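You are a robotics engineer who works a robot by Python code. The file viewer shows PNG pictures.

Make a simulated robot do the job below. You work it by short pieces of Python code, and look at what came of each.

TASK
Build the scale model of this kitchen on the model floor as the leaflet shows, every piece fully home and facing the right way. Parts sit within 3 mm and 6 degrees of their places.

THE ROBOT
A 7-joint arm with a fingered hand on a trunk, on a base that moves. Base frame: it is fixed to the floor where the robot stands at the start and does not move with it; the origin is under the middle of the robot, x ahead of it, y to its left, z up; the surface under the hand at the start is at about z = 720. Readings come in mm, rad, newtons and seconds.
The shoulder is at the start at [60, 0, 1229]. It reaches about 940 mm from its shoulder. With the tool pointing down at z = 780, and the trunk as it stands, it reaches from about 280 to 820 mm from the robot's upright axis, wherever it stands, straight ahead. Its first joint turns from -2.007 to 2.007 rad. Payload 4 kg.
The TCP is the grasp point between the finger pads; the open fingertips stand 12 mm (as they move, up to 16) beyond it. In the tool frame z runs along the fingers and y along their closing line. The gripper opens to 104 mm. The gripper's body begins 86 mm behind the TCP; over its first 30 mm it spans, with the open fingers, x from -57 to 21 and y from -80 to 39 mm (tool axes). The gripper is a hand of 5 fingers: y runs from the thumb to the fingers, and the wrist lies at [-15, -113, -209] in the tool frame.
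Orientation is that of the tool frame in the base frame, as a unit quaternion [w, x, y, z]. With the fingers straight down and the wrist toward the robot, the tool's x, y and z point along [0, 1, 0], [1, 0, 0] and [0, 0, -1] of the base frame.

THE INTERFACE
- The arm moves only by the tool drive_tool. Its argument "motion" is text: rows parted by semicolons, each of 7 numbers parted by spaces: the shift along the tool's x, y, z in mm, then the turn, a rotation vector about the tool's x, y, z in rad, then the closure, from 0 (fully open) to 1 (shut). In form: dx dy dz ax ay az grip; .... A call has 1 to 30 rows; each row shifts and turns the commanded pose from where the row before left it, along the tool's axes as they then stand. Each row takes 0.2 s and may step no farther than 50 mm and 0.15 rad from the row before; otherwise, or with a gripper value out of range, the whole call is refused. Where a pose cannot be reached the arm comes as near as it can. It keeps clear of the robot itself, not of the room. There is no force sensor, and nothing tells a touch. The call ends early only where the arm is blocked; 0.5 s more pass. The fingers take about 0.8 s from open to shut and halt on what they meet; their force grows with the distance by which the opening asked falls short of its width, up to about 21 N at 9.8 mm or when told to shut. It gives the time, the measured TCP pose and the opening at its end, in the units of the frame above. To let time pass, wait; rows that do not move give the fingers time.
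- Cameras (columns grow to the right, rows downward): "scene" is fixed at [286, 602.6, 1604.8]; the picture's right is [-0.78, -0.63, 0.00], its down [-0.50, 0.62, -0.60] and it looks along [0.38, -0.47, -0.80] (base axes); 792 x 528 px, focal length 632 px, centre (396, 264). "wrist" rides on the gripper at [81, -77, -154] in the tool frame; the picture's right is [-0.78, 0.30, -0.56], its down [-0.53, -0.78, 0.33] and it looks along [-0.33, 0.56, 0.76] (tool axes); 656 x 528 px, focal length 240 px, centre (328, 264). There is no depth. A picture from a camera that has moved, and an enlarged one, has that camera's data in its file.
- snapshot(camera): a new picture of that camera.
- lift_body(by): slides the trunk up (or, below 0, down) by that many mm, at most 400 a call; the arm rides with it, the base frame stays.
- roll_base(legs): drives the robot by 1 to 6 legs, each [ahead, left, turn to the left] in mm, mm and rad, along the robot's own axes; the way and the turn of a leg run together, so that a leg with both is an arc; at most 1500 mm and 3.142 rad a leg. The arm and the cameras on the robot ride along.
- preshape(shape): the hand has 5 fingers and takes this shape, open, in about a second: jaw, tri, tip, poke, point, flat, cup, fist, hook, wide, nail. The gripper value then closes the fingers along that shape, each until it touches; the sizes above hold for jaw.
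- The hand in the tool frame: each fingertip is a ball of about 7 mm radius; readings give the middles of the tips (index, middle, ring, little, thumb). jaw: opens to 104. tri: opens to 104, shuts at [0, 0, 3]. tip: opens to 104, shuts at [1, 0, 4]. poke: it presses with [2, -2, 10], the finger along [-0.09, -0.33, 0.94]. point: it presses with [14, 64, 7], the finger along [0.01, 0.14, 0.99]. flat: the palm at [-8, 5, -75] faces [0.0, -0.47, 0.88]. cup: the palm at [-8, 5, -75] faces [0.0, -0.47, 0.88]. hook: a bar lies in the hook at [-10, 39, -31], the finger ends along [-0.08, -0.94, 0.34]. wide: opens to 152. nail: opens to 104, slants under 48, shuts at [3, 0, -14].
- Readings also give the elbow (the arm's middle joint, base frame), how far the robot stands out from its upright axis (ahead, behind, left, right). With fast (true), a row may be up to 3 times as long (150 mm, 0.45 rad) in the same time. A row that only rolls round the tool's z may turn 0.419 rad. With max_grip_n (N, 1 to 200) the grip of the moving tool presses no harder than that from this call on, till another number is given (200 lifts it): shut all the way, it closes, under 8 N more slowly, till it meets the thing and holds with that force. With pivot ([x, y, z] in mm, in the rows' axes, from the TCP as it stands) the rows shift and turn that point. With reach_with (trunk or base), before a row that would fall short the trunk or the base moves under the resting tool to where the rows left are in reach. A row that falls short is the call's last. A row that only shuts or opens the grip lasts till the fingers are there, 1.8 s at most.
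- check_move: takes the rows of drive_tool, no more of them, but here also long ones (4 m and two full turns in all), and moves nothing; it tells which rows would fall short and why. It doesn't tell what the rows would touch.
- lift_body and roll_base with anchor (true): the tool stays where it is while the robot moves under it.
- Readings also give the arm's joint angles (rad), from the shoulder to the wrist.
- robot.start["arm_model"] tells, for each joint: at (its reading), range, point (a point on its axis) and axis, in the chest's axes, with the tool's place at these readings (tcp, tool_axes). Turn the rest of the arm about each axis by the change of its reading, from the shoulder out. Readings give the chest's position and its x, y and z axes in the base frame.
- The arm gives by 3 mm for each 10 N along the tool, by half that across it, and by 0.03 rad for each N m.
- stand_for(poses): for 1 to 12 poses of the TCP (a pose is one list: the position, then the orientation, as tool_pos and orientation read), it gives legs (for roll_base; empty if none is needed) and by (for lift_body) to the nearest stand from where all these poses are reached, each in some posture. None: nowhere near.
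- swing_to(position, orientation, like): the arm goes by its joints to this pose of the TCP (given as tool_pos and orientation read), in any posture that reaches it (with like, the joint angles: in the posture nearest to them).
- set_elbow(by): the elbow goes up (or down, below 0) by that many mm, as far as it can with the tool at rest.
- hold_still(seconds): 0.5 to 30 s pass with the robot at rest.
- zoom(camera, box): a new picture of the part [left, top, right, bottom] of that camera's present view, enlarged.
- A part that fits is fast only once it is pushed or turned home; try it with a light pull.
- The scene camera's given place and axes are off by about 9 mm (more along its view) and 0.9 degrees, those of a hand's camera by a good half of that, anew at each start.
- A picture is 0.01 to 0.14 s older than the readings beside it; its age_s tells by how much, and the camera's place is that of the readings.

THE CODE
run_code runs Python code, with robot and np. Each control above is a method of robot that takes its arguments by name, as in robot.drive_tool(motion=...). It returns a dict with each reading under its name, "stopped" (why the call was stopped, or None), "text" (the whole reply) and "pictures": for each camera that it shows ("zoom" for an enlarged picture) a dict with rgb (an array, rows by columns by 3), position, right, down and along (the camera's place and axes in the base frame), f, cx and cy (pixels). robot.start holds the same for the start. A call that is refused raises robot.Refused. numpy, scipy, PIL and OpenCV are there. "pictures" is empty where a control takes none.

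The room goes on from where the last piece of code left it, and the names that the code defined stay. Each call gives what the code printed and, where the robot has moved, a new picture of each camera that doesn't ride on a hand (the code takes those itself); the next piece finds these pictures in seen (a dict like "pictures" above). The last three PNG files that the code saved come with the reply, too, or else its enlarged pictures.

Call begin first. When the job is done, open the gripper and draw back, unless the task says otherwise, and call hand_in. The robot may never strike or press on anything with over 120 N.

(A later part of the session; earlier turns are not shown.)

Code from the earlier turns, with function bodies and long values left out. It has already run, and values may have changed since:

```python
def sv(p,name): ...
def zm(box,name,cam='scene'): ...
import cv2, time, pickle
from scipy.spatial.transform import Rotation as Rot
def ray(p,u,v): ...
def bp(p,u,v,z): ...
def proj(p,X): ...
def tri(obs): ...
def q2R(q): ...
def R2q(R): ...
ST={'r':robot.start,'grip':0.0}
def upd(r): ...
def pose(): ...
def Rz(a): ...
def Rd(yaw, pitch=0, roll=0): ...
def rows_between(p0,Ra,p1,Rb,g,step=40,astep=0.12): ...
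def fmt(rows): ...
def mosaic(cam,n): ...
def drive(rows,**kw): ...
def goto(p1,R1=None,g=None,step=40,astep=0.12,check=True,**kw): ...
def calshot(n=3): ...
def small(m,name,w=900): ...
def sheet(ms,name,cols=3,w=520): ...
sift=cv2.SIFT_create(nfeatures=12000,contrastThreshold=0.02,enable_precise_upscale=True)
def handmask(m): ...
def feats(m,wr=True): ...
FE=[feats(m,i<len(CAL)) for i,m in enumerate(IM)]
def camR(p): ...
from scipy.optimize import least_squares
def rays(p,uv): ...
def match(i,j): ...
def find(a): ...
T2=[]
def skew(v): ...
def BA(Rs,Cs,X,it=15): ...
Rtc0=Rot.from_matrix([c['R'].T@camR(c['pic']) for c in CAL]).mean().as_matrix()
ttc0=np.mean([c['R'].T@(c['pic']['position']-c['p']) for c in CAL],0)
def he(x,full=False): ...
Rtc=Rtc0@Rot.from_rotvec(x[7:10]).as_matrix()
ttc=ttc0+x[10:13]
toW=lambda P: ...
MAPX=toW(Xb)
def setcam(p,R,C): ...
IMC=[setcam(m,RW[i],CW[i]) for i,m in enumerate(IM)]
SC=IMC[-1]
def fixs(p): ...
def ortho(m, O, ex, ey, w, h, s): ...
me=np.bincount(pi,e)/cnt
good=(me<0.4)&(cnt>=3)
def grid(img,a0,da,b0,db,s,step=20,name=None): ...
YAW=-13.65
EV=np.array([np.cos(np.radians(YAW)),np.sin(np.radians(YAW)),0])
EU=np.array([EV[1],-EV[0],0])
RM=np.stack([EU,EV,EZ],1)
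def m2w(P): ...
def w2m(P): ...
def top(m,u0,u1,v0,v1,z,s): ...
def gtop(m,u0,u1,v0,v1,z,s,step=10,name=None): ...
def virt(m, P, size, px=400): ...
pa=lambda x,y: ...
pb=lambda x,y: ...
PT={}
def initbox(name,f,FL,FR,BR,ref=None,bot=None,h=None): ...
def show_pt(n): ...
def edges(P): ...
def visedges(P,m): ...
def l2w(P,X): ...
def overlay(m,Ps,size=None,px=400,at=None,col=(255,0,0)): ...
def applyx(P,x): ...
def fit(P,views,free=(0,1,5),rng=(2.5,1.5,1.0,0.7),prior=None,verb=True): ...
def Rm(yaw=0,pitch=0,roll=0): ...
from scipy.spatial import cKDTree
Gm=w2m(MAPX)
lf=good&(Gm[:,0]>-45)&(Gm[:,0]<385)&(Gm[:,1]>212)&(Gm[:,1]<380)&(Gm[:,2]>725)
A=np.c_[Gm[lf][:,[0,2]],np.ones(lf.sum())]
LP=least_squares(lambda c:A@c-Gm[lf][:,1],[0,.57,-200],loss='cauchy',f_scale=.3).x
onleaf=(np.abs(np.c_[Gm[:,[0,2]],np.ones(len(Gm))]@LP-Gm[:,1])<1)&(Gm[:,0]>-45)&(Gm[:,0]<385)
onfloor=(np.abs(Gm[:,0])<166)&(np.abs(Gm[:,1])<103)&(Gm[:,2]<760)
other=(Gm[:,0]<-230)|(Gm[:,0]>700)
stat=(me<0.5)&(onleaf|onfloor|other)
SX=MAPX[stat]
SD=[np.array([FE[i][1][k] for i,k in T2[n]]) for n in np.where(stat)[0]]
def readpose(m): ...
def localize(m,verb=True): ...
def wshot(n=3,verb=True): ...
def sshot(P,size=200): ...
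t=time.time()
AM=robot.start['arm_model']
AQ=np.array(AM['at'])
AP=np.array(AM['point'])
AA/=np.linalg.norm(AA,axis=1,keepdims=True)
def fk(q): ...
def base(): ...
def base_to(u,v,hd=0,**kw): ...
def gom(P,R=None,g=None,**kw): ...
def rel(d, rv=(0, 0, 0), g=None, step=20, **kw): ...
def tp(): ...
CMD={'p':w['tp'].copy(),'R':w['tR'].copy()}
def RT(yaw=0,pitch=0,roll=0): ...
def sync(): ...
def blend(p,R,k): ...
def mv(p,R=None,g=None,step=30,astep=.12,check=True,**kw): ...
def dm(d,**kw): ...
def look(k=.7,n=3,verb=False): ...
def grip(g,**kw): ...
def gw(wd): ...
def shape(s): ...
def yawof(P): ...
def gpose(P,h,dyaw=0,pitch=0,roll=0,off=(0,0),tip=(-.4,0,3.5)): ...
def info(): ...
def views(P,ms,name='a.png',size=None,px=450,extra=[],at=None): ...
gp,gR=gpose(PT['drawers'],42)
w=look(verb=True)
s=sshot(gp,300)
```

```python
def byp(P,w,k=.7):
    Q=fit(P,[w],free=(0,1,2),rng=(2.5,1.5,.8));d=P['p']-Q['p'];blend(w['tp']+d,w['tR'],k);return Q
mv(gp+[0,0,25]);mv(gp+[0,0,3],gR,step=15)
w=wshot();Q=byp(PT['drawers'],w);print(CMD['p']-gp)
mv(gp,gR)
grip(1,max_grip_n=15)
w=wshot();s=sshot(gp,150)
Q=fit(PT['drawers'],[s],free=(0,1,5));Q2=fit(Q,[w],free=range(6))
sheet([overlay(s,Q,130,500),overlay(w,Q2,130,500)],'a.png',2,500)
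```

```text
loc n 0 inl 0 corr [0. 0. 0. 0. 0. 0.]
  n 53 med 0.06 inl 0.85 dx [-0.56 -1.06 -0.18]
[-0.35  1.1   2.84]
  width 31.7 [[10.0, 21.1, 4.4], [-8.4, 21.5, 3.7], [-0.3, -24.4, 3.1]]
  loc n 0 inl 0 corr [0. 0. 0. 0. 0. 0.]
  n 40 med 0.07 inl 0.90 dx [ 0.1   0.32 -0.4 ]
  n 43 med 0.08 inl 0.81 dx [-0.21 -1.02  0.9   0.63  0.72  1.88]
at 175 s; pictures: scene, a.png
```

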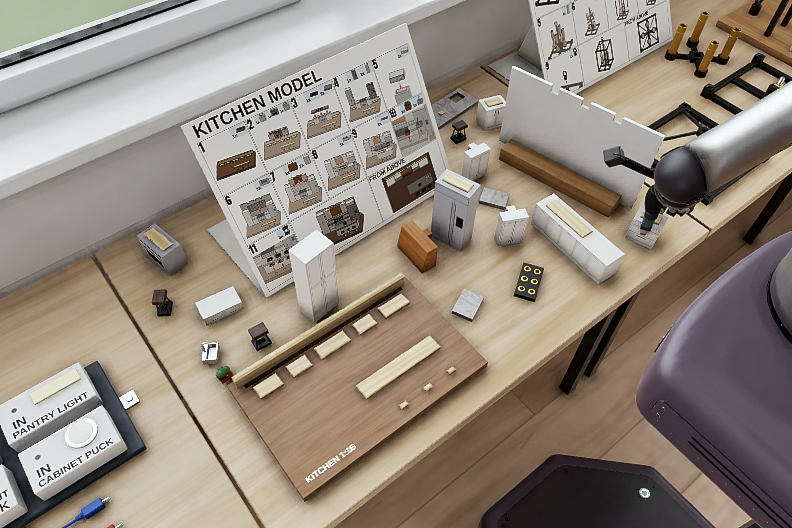

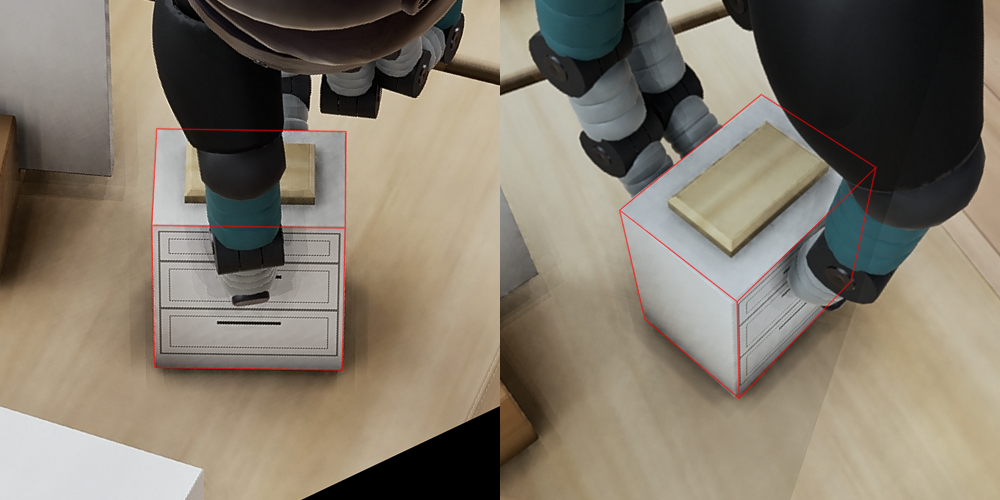

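```python
HOLD={}
def sethold(name,P,p=None,R=None):
    p=CMD['p'] if p is None else p;R=CMD['R'] if R is None else R
    HOLD.update(name=name,P=P,p=R.T@(P['p']-p),R=R.T@P['R'])
def held(p=None,R=None):
    p=CMD['p'] if p is None else p;R=CMD['R'] if R is None else R
    Q=dict(HOLD['P']);Q['p']=p+R@HOLD['p'];Q['R']=R@HOLD['R'];return Q
def toolfor(p,R=np.eye(3)):
    Rt=R@HOLD['R'].T;return np.array(p,float)-Rt@HOLD['p'],Rt
def eul(R): return np.degrees(Rot.from_matrix(R).as_rotvec())
def meas(tgt=None,rng=(2.5,1.5,1,.6),name='a.png',size=None,free=range(6),use=(0,1),k=.7,n=3):
    w=look(k,n);Q=held(w['tp'],w['tR']);s=sshot(Q['p']+[0,0,Q['d'][2]/2],max(150,np.linalg.norm(Q['d'])*1.3))
    Q=fit(Q,[[s,w][i] for i in use],free=free,rng=rng);sethold(HOLD['name'],Q,w['tp'],w['tR'])
    print('  part',Q['p'],'rot',eul(Q['R']),'' if tgt is None else 'err %s'%(Q['p']-tgt))
    ST['w'],ST['s'],ST['Q']=w,s,Q
    if name: views(Q,[s,w],name,size or np.linalg.norm(Q['d'])*1.5,520)
    return Q
V0=62.85
TG={'pantry':[-117.4,V0,738],'drawers':[-64.85,V0,738],'range':[-4.8,V0,738],'doors':[55.35,V0,738],'fridge':[112.85,V0,738],'island':[52.7,-27.7,738]}
TG={k:np.array(v,float) for k,v in TG.items()}
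sethold('drawers',Q)
dm([0,0,10],step=5);dm([0,-5,90]);mv([300,-90,880],RT(-35));mv([-30,-20,870],RT(0))
T=TG['drawers'];mv(*toolfor(T+[0,0,40]));mv(*toolfor(T+[0,0,13]),step=15);info()
Q=meas(T)
```

```text
tp [-63.89  63.52 796.  ] q [-0.026, 1.66, 1.009, 1.541, 0.763, -1.148, -1.182] elbow [ 251.91  -38.95 1194.1 ] chest z 1224.3 w 28.0
  n 89 med 0.05 inl 0.94 dx [ 1.28 -1.09  0.39 -0.66 -0.95  0.41]
  part [-62.57  61.99 751.23] rot [-0.71 -0.78  0.39] err [ 2.28 -0.86 13.23]
at 186 s; pictures: scene, a.png
```

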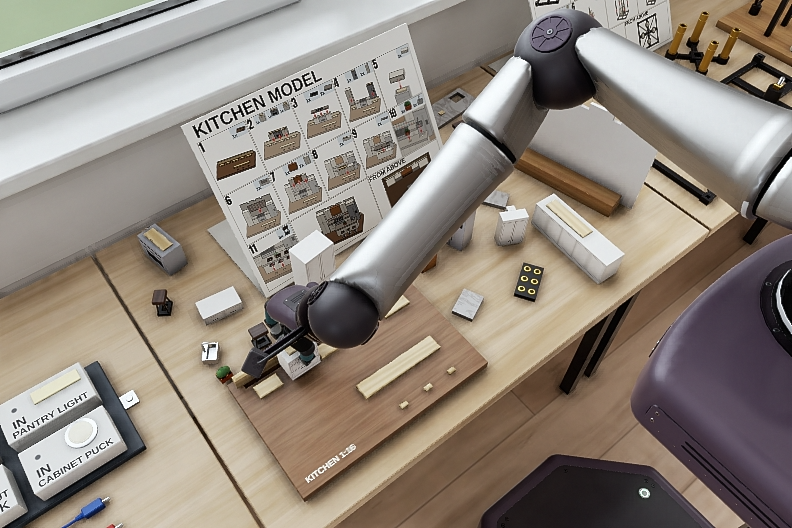

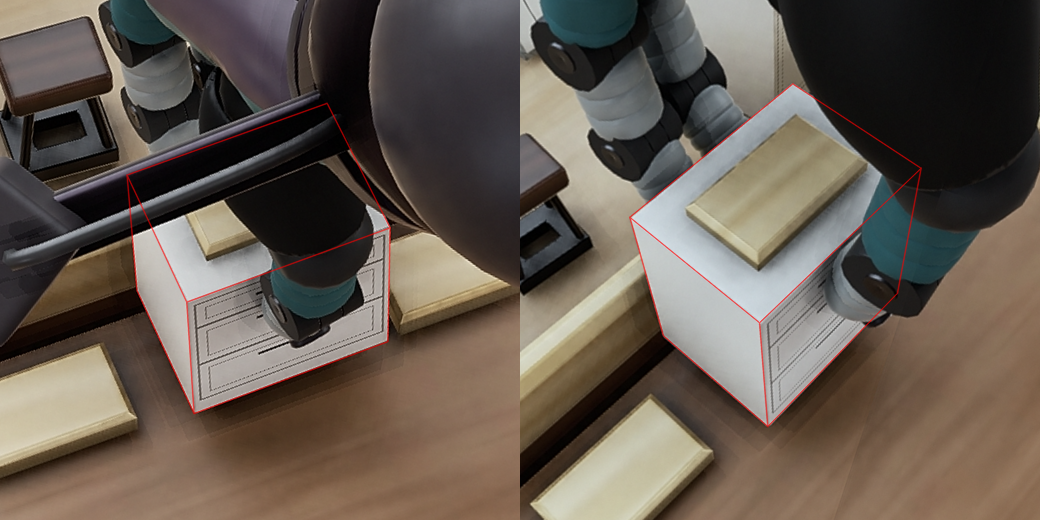

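```python
mv(*toolfor(T+[0,0,9]));Q=meas(T,name=None)
mv(*toolfor(T+[0,0,8]));dm([0,0,-5],step=2.5);Q=meas(T)
```

```text
n 90 med 0.06 inl 0.91 dx [-0.06 -0.1   0.12 -0.01 -0.12  0.16]
  part [-64.45  63.12 747.54] rot [-0.26 -0.2   0.05] err [0.4  0.27 9.54]
  n 94 med 0.05 inl 0.91 dx [-0.04 -0.1  -0.46 -0.77  0.36 -0.49]
  part [-65.11  62.92 740.05] rot [-0.95  0.16 -0.44] err [-0.26  0.07  2.05]
at 187 s; pictures: scene, a.png
```

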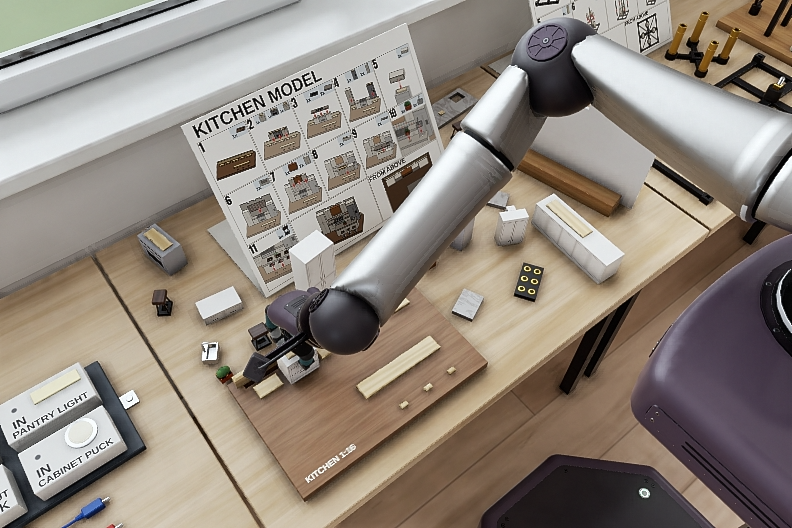

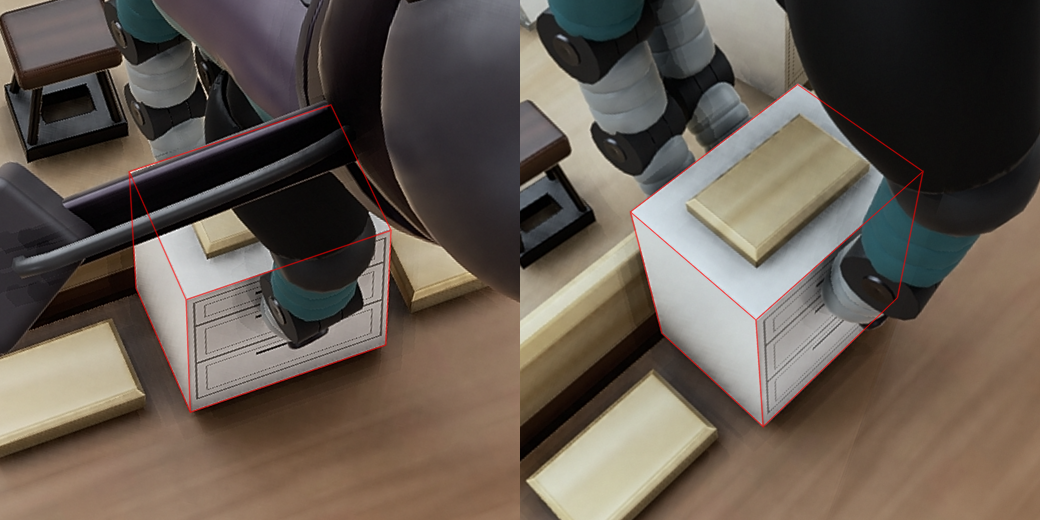

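```python
dm([0,0,-3],step=1.5);c=CMD['p'].copy();Q=meas(T,name=None,k=0);print(ST['w']['tp']-c)
dm([0,0,-3],step=1.5);c=CMD['p'].copy();Q=meas(T,k=0);print(ST['w']['tp']-c,ST['r']['fingertips'])
```

```text
n 91 med 0.06 inl 0.97 dx [-0.19  0.01  0.23  0.28  0.17 -0.18]
  part [-65.    62.75 738.  ] rot [-0.64  0.38 -0.58] err [-0.15 -0.1   0.  ]
[ 0.35 -0.14  0.58]
  lag [0.78 1.37 3.84]
  n 92 med 0.05 inl 0.95 dx [ 0.19 -0.04  0.35  0.19 -0.36 -0.05]
  part [-64.89  62.88 737.58] rot [-0.36  0.05 -0.63] err [-0.04  0.03 -0.42]
[ 0.13 -0.12  2.81] [[10.0, 21.1, 4.4], [-9.0, 21.1, 4.2], [-25.3, -5.1, -65.3], [-37.2, -4.7, -70.1], [1.2, -24.7, 1.9]]
at 189 s; pictures: scene, a.png
```

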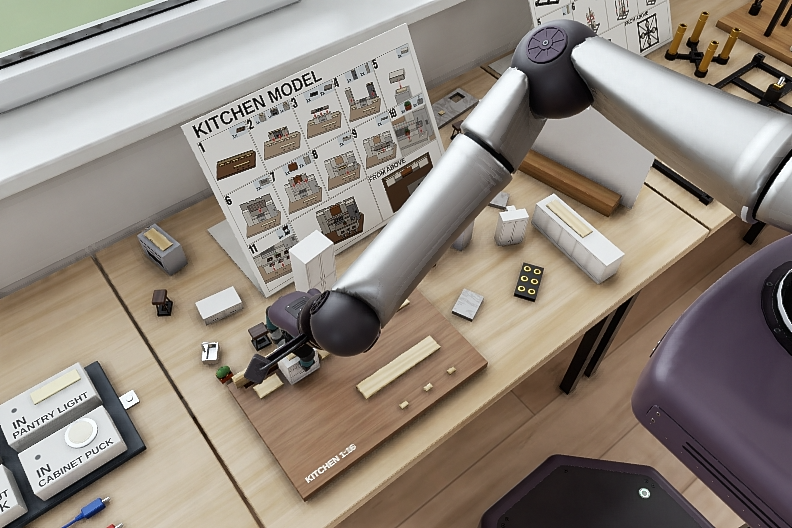

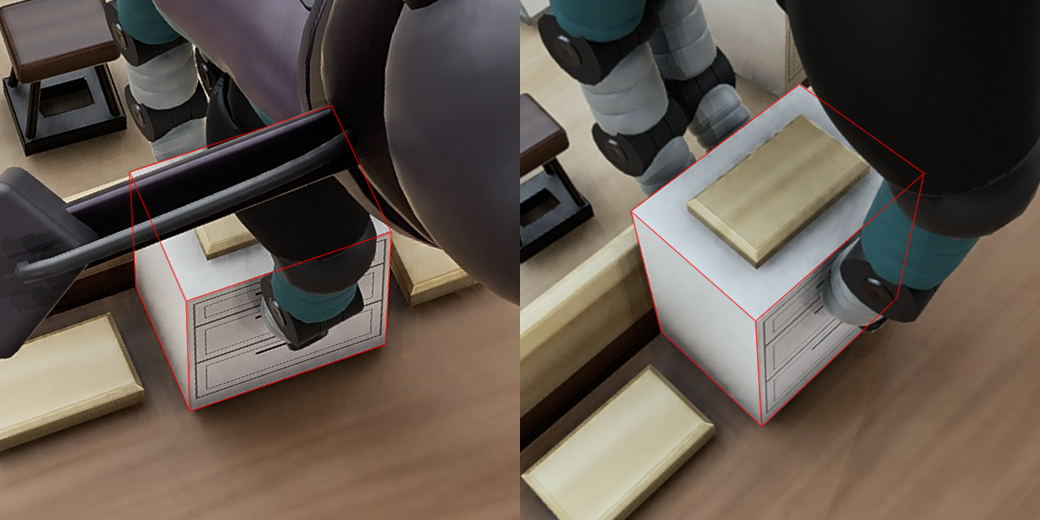

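```python
dm([0,0,5.5],step=1.5);c=CMD['p'].copy();Q=meas(T,k=0);print(ST['w']['tp']-c)
```

```text
n 91 med 0.04 inl 0.97 dx [-0.46  0.05 -0.3  -0.09  1.14 -0.15]
  part [-65.09  62.44 739.54] rot [-0.57  1.17 -0.84] err [-0.24 -0.41  1.54]
[ 0.89 -0.49 -0.44]
at 190 s; pictures: scene, a.png
```

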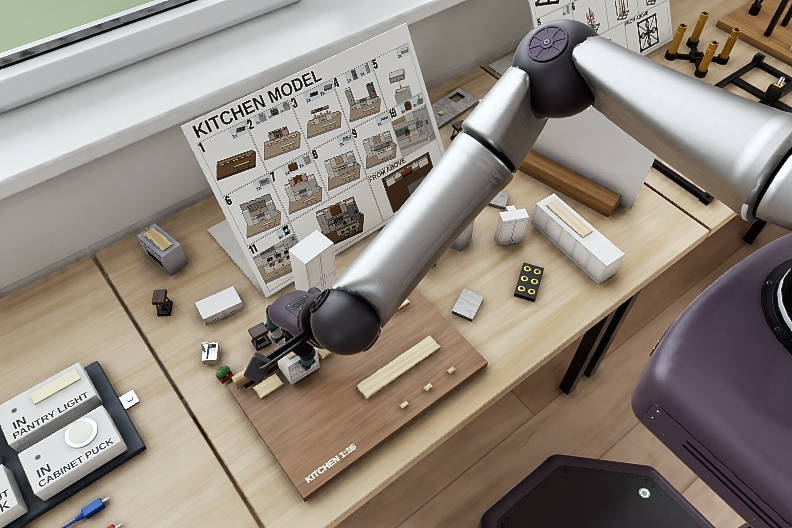

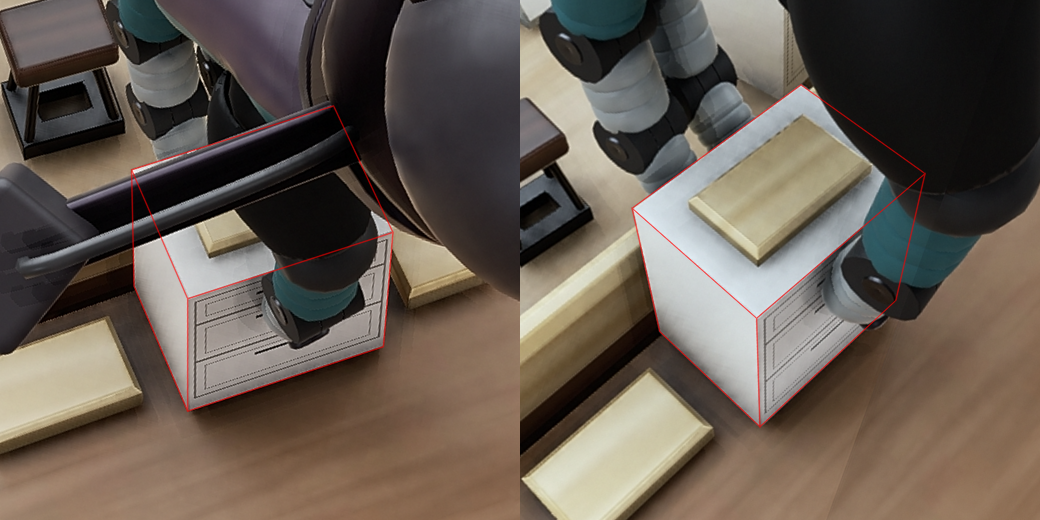

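```python
dm([-.3,.3,-8.5],step=1.5);c=CMD['p'].copy();Q=meas(T,k=0,name=None);print(ST['w']['tp']-c)
dm([0,0,9],step=1.5);c=CMD['p'].copy();Q=meas(T,k=0);print(ST['w']['tp']-c)
```

```text
lag [1.1  0.15 4.74]
  n 92 med 0.06 inl 0.95 dx [ 0.78 -0.49  1.32  0.12 -1.2   0.65]
  part [-64.73  62.73 738.03] rot [-0.35  0.02 -0.21] err [ 0.12 -0.12  0.03]
[ 0.27 -0.13  5.24]
  n 92 med 0.07 inl 0.91 dx [-0.52  0.15 -1.01 -0.21  0.64 -0.9 ]
  part [-64.84  62.47 741.89] rot [-0.66  0.63 -1.06] err [ 0.01 -0.38  3.89]
[ 0.95 -0.38  1.11]
at 193 s; pictures: scene, a.png
```

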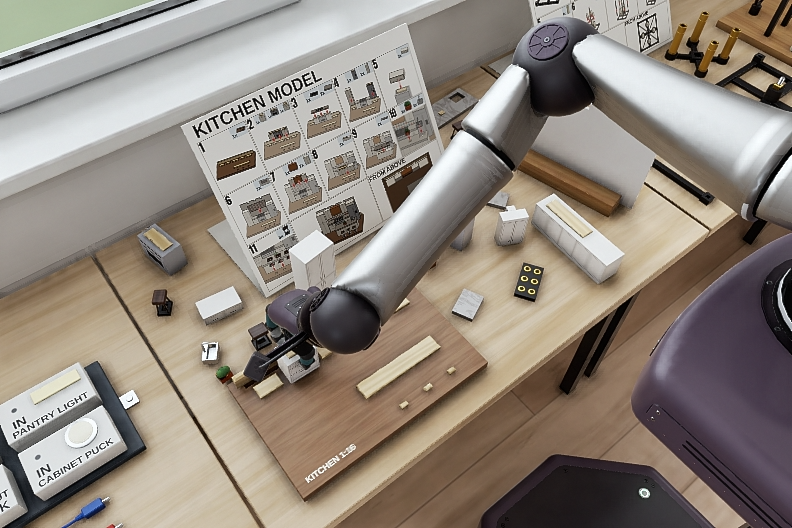

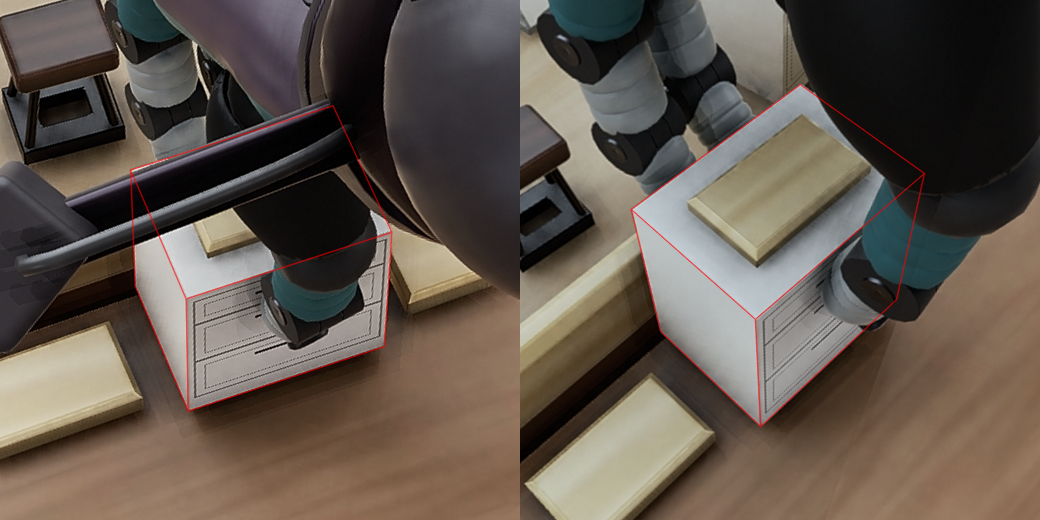

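```python
mv(*toolfor(T+[0,0,-1.8]),step=2);Q=meas(T,k=0,name=None)
grip(gw(50));dm([0,0,30],step=10);dm([0,-20,70]);mv([30,-80,930],RT(0))
def final(name,T,R=np.eye(3),ws=[],pic='a.png',size=None,rng=(1.5,1,.6),free=range(6)):
    P=dict(PT[name]);P['p']=np.array(T,float);P['R']=R;s=sshot(P['p']+[0,0,P['d'][2]/2],max(150,np.linalg.norm(P['d'])*1.3))
    P=fit(P,[s]+ws,free=free,rng=rng);PT[name]=P;print(name,'err',P['p']-T,'rot',eul(P['R']))
    if pic: views(P,[s]+ws,pic,size or np.linalg.norm(P['d'])*1.6,500)
final('drawers',T,ws=[look()])
# options for the range
for roll in(-25,25):
    gp,gR=gpose(PT['range'],40,roll=roll);print(roll,'wrist',gp+gR@[-15,-113,-209],'cam',gp+gR@ttc)
```

```text
n 86 med 0.05 inl 0.94 dx [-0.26  0.02  0.2  -0.06  0.42 -0.19]
  part [-64.59  62.32 737.98] rot [-0.06  0.37 -0.26] err [ 0.26 -0.53 -0.02]
  width 49.3 [[8.8, 32.8, 3.8], [-9.6, 31.9, 4.3], [-0.4, -33.0, 2.8]]
  n 102 med 0.04 inl 0.94 dx [ 0.3  -0.49  0.28 -0.33  0.05 -0.01]
drawers err [ 0.28 -0.64  0.28] rot [-0.33  0.05 -0.01]
-25 wrist [-253.79  439.01  958.76] cam [-226.91  504.51  864.65]
25 wrist [-218.77  262.84  946.42] cam [-201.84  378.37  931.13]
at 200 s; pictures: scene, a.png
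```

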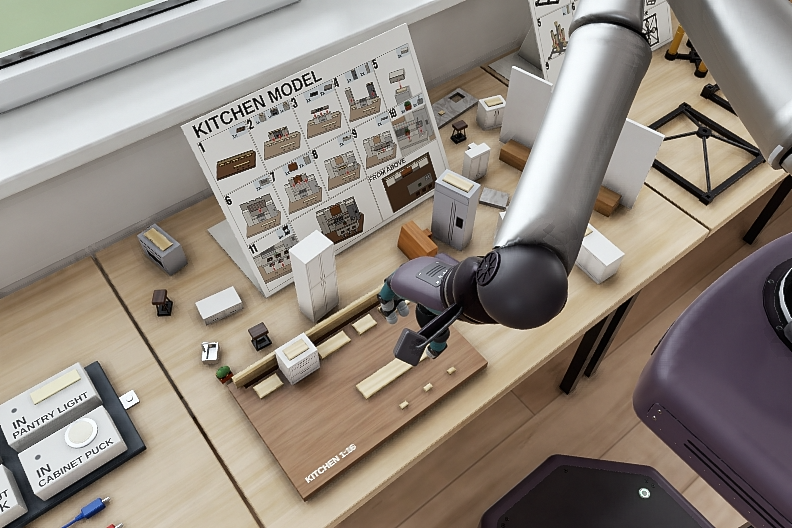

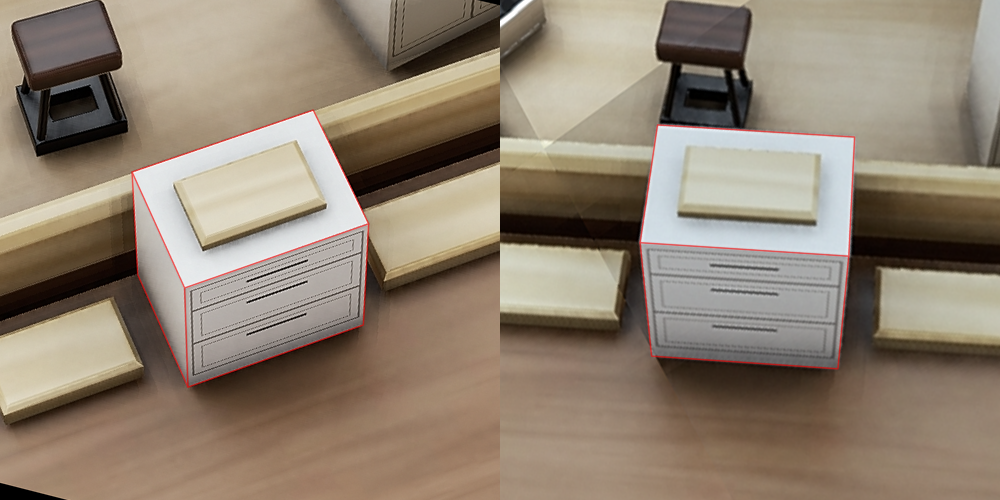

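```python
def rebase(u,v,hd=0):
    base_to(u,v,hd);sync()
def lift(z):
    by=z-ST['r']['chest position'][2]
    if abs(by)>5:
        r=upd(robot.lift_body(by=float(by),anchor=True))
        if r['stopped']: print('STOPPED',r['stopped'])
        sync()
rebase(-110,-435);lift(1100)
gp,gR=gpose(PT['range'],38,roll=25)
mv([-200,60,950],RT(-40,0,12),g=gw(58));mv([-150,300,900],gR);info()
mv(gp+[0,-10,70]);w=look(verb=True);info()
sv(sshot(gp,300),'a.png');small(w,'b.png')
```

```text
base [-102.  -431.2   -0. ]
tp [-150.66  299.61  898.7 ] q [0.347, 1.395, 1.272, 1.241, 1.087, -1.503, -0.668] elbow [   8.05  -51.35 1159.5 ] chest z 1097.7 w 57.2
  loc n 12 inl 0 corr [-0.23  0.03  0.15 -0.01  0.   -0.02]
tp [-129.48  375.96  832.2 ] q [0.202, 1.576, 1.232, 0.81, 1.019, -1.306, -0.833] elbow [ -33.23  -32.66 1105.1 ] chest z 1106.2 w 57.2
at 212 s; pictures: scene, a.png, b.png
```

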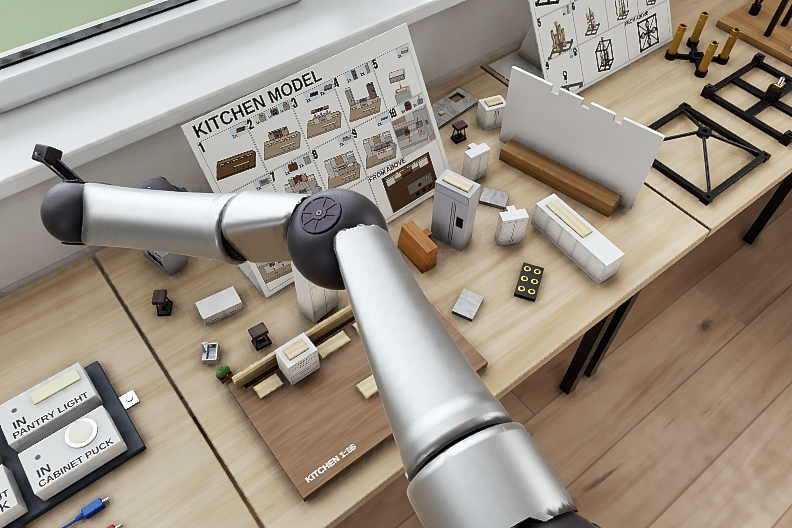

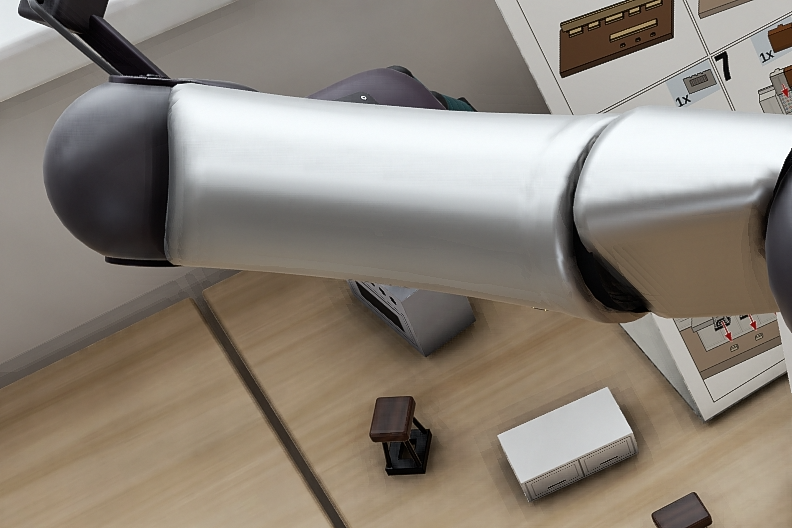

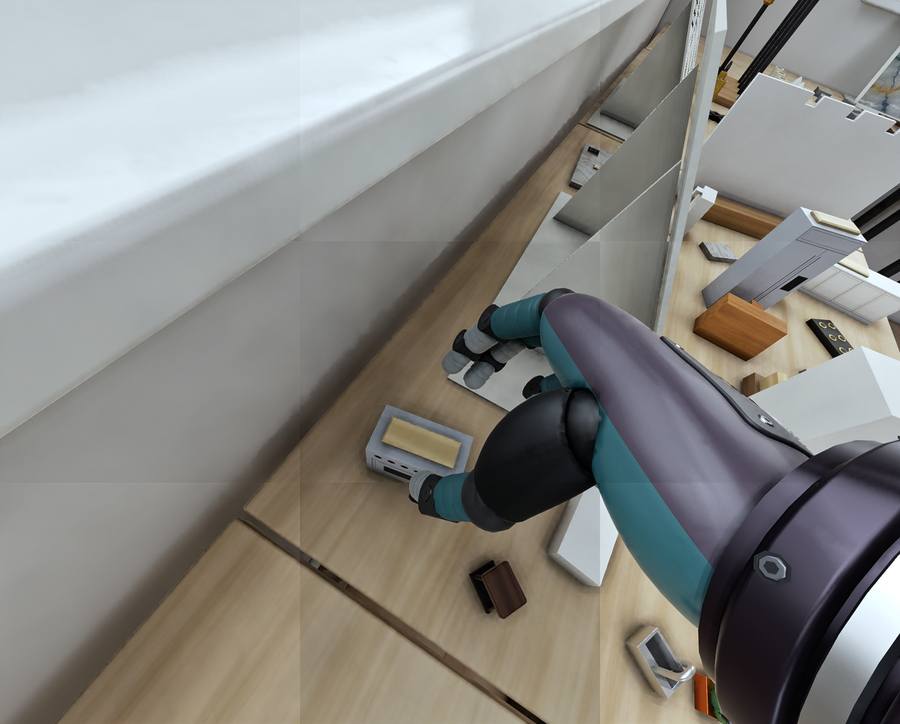

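```python
def grab(name,gp,gR,force=15,pre=4,size=None):
    P=PT[name];mv(gp+[0,0,25],gR);mv(gp+[0,0,pre],gR,step=12)
    w=wshot(verb=False);byp(P,w);print('  off',CMD['p']-gp)
    mv(gp,gR);grip(1,max_grip_n=force)
    w=wshot(verb=False);Q=fit(P,[w],free=(0,1,2,5));sethold(name,Q,w['tp'],w['tR'])
    s=sshot(gp,max(150,np.linalg.norm(P['d'])*1.3));views(Q,[s,w],'a.png',size or np.linalg.norm(P['d'])*1.6,500)
grab('range',gp,gR)
dm([0,0,10],step=5);dm([0,-10,60]);w=wshot(verb=False);Q=fit(held(w['tp'],w['tR']),[w],free=range(6));print(eul(Q['R']));views(Q,[w],'b.png',140)
```

```text
n 33 med 0.05 inl 0.94 dx [ 0.5  -0.57 -0.45]
  off [-0.58  0.38  4.12]
  width 30.4 [[9.3, 20.8, 4.4], [-9.4, 21.2, 3.8], [0.4, -25.2, 3.5]]
  n 31 med 0.04 inl 0.87 dx [ 0.93 -1.64 -0.06  0.73]
  n 31 med 0.02 inl 0.97 dx [-0.42 -0.26  0.46 -0.35  0.53 -0.16]
[ -0.92   0.06 -78.2 ]
at 219 s; pictures: scene, a.png, b.png
```

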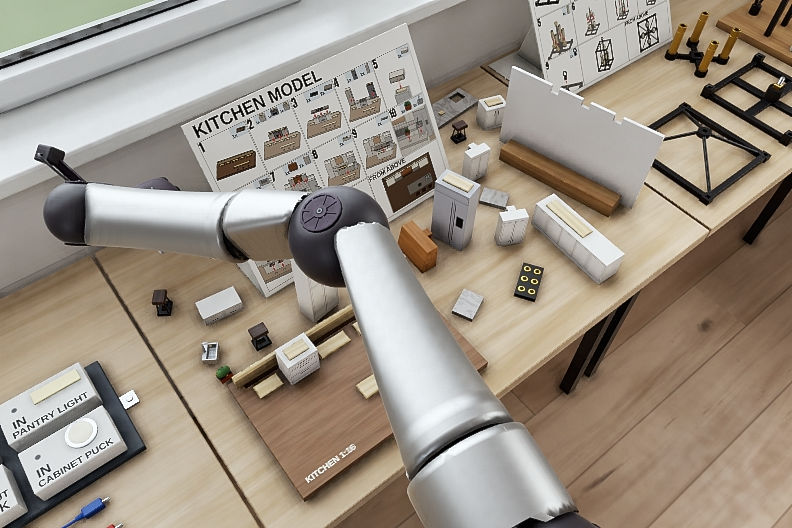

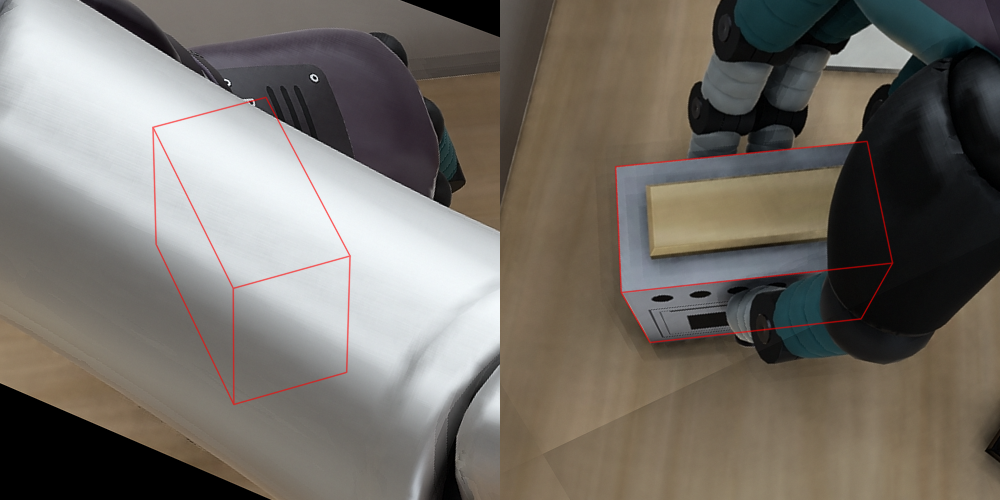

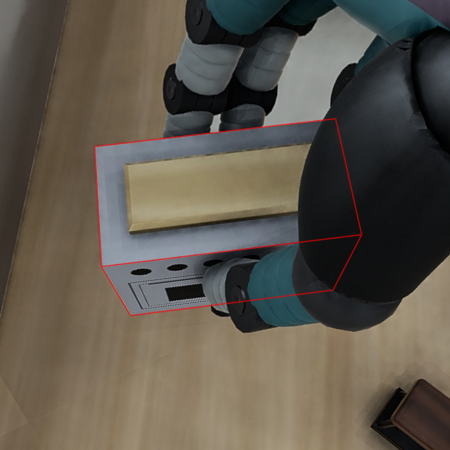

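```python
sethold('range',Q,w['tp'],w['tR'])
mv([-150,280,890]);mv([-160,20,900],RT(-45,0,25));lift(1200);mv([-20,-10,900],RT(0,0,25));info()
T=TG['range'];mv(*toolfor(T+[6,-5,70]));Q=meas(T,name=None)
mv(*toolfor(T+[4,0,40]));mv(*toolfor(T+[3,0,12]),step=15);info();Q=meas(T)
```

```text
tp [-19.41 -11.2  901.2 ] q [1.421, 1.166, 0.848, 2.15, -0.017, -0.047, -0.852] elbow [ 214.84 -328.27 1336.8 ] chest z 1199.7 w 30.1
  n 81 med 0.06 inl 0.98 dx [-0.19  0.26  0.01 -0.27  0.28 -0.09]
  part [  0.02  57.11 806.85] rot [-0.58  0.28  0.04] err [ 4.82 -5.74 68.85]
tp [ -3.95  65.42 791.2 ] q [1.248, 1.511, 0.778, 1.766, -0.099, -0.028, -0.899] elbow [ 225.15 -263.51 1219.9 ] chest z 1199.7 w 30.1
  n 76 med 0.04 inl 0.93 dx [-0.03 -0.15  0.5   0.12  0.02  0.21]
  part [ -3.02  63.91 751.19] rot [0.2  0.4  0.22] err [ 1.78  1.06 13.19]
at 231 s; pictures: scene, a.png
```

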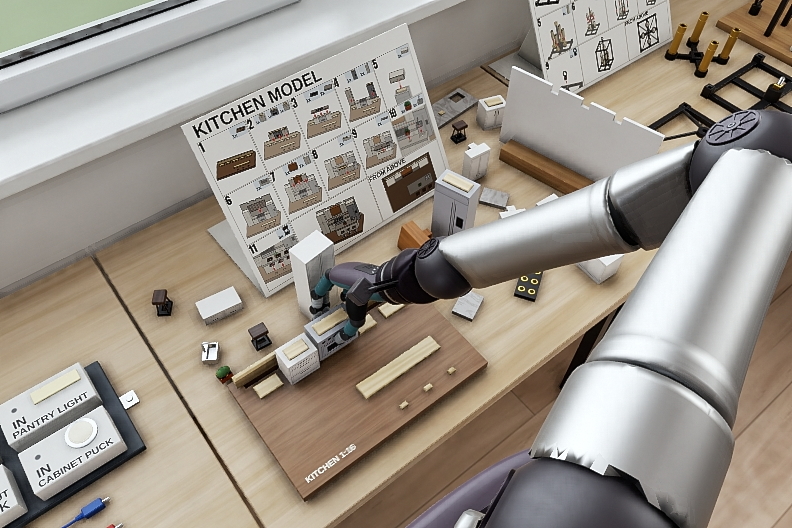

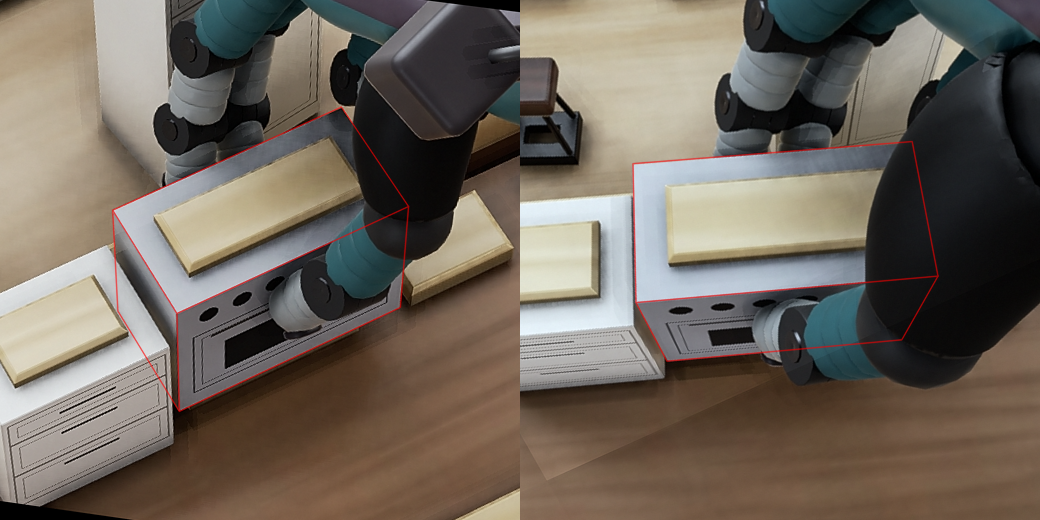

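```python
def seat(T,R=np.eye(3),h=9,bias=(0,0),mid=3,over=1.5,**kw):
    b=np.array([*bias,0.])
    for i in range(3):
        mv(*toolfor(T+b+[0,0,h],R),step=10);Q=meas(T,name=None,**kw)
        if np.abs((Q['p']-T-b)[:2]).max()<.8 and np.abs(eul(Q['R']@R.T)).max()<1: break
    mv(*toolfor(T+b*.5+[0,0,mid],R),step=2);Q=meas(T,k=0,**kw)
    if (Q['p']-T)[2]>mid+1.5 or np.abs(eul(Q['R']@R.T)).max()>2.5: print('NOT ENTERING');return False
    dm([0,0,-mid-over],step=1.5);c=CMD['p'].copy();Q=meas(T,k=0,**kw);print('  give',ST['w']['tp']-c)
    return (Q['p']-T)[2]<.7
print(seat(T,bias=(.3,0)))
```

```text
n 76 med 0.05 inl 0.97 dx [ 0.01  0.16 -0.35 -0.    0.1   0.07]
  part [ -4.32  63.28 746.65] rot [-0.16  0.12 -0.18] err [0.48 0.43 8.65]
  n 73 med 0.08 inl 0.86 dx [-0.87 -0.26  0.64  0.1   1.08  0.29]
  part [ -5.84  62.21 741.72] rot [0.26 0.97 0.07] err [-1.04 -0.64  3.72]
  n 72 med 0.05 inl 0.94 dx [ 0.09  0.35 -0.45 -0.2  -0.78 -0.16]
  part [ -5.67  62.39 737.9 ] rot [ 0.11  0.14 -0.07] err [-0.87 -0.46 -0.1 ]
  give [-0.21 -0.65  1.21]
True
at 233 s; pictures: scene, a.png
```

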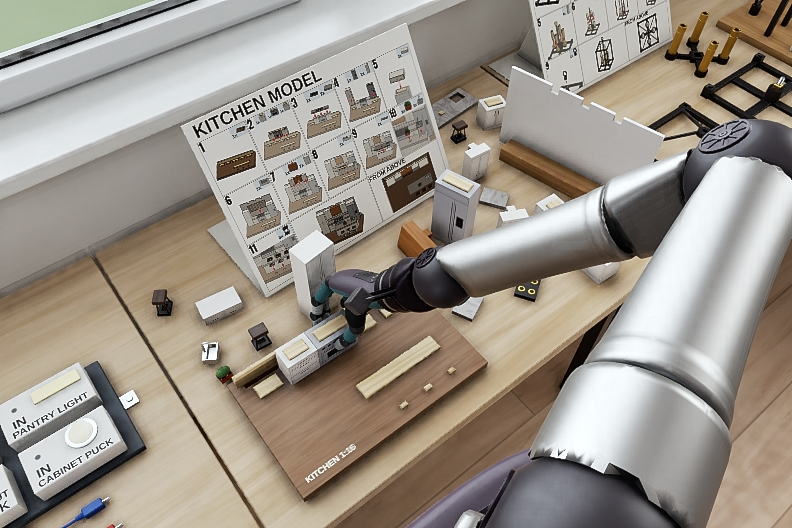

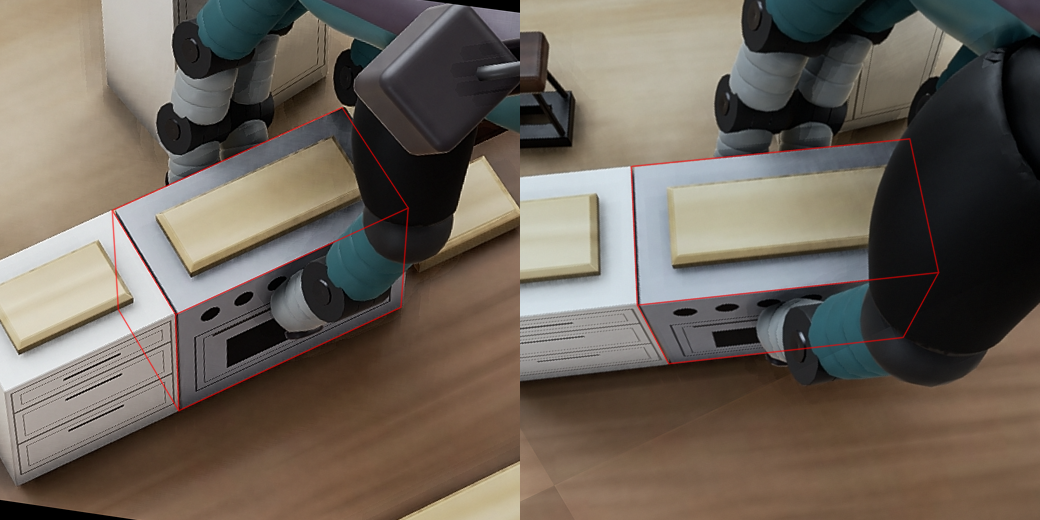

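```python
dm([.7,.5,.7]);grip(gw(48));dm([0,0,30],step=10);dm([0,-25,70]);mv([-20,-90,950],RT(0,0,0))
final('range',T,ws=[look()],pic=None)
k=1968/900
X_,e_=tri([(IMC[0],502*4,197*4),(IMC[1],672*k,274*k),(IMC[2],829*k,308*k)]);print('lantern TL',w2m(X_),e_)
X_,e_=tri([(SC,513*4,66*4),(IMC[0],399*4,192*4)]);print('wall top far',w2m(X_),e_)
a=pb(906,1087);b=pb(779,519);th=np.arctan2(*(b-a)[::-1])
PT['wall']=dict(p=np.r_[(a+b)/2+3*np.array([np.sin(th),-np.cos(th)]),720],R=Rz(th),d=np.array([291,6,176.]))
PT['wall']=fit(PT['wall'],[IMC[i] for i in(13,0,1,6,7,9)],free=(0,1,2,5,6,7,8),rng=(4,3,2,1,.7));show_pt('wall')
sheet([overlay(IMC[i],PT['wall'],380,600) for i in(13,6,7,9)],'a.png',2,600)
```

```text
width 48.2 [[8.2, 31.0, 3.4], [-7.8, 32.1, 4.4], [0.3, -32.3, 3.2]]
  n 105 med 0.09 inl 0.81 dx [-0.43 -0.74  0.69 -0.25 -0.72 -0.65]
range err [-0.11 -0.85  0.69] rot [-0.25 -0.72 -0.65]
lantern TL [698.55 423.26 982.2 ] [1.54 1.59 0.29]
wall top far [527.13 252.29 905.34] [1.09 1.09]
  n 138 med 0.19 inl 0.58 dx [-5.07 -2.97 -0.3   0.16  1.38 -6.02  3.66]
wall p [569.1  116.19 719.7 ] yaw,about v,about u [102.76   0.     0.  ] d [292.38  -0.02 179.66]
at 239 s; pictures: scene, a.png
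```

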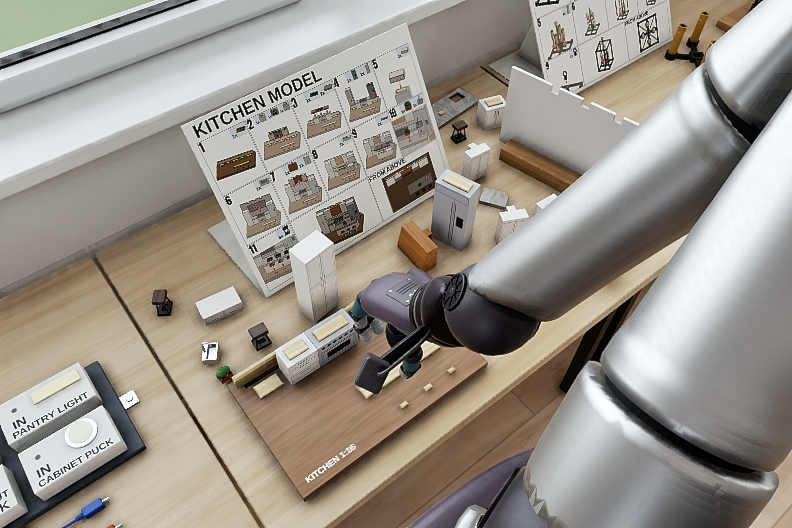

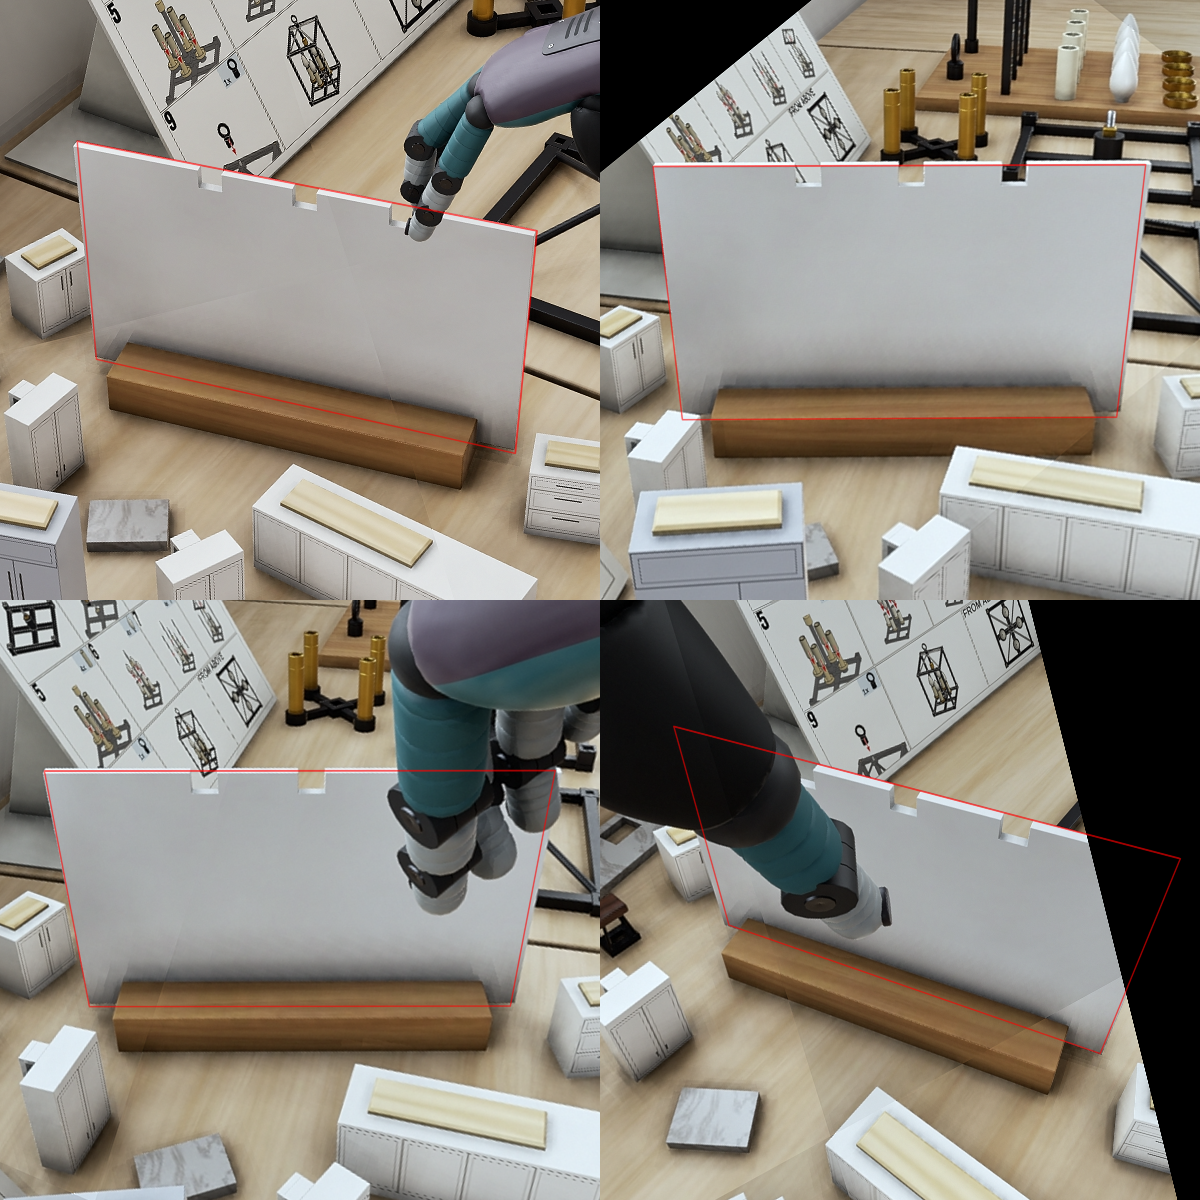

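```python
P=PT['wall'];Vs=[virt(IMC[i],l2w(P,[0,0,P['d'][2]/2]),380,600) for i in(13,6,7)]
cs={}
for nm,c in dict(ft=[(76,147),(55,165),(45,171)],nt=[(536,236),(546,165),(557,171)],fb=[(96,357),(82,414),(90,403)],nb=[(516,451),(518,411),(514,401)]).items():
    X_,e_=tri([(V,*q) for V,q in zip(Vs,c)]);cs[nm]=w2m(X_);print(nm,cs[nm],e_)
ex=cs['ft']+cs['fb']-cs['nt']-cs['nb'];ez=cs['ft']+cs['nt']-cs['fb']-cs['nb'];Lx,Lz=np.linalg.norm(ex)/2,np.linalg.norm(ez)/2;ex/=2*Lx;ez/=2*Lz;ey=np.cross(ez,ex)
U,_,Vt=np.linalg.svd(np.stack([ex,ey,ez],1))
P=dict(p=(cs['fb']+cs['nb'])/2-2.5*ey,R=U@Vt,d=np.array([Lx,5,Lz]))
PT['wall']=fit(P,[IMC[i] for i in(13,0,1,6,7,9)],free=range(9),rng=(1.5,1,.7));show_pt('wall')
sheet([overlay(IMC[i],PT['wall'],70,400,at=cs[c]) for c in('ft','nt','nb') for i in(13,6,7)],'a.png',3,400)
```

```text
ft [525.42 251.43 904.99] [0.72 0.42 0.56]
nt [597.3  -27.13 900.26] [1.44 0.79 0.79]
fb [532.62 255.76 727.08] [0.63 0.81 0.48]
nb [598.9  -27.51 725.99] [1.1  0.9  0.77]
  n 197 med 0.09 inl 0.86 dx [-2.63 -0.15  2.75 -0.48  0.08 -1.02  0.93  1.05 -1.88]
wall p [565.46 113.79 729.35] yaw,about v,about u [102.79   0.03  -1.36] d [290.22   6.05 174.27]
at 239 s; pictures: a.png
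```

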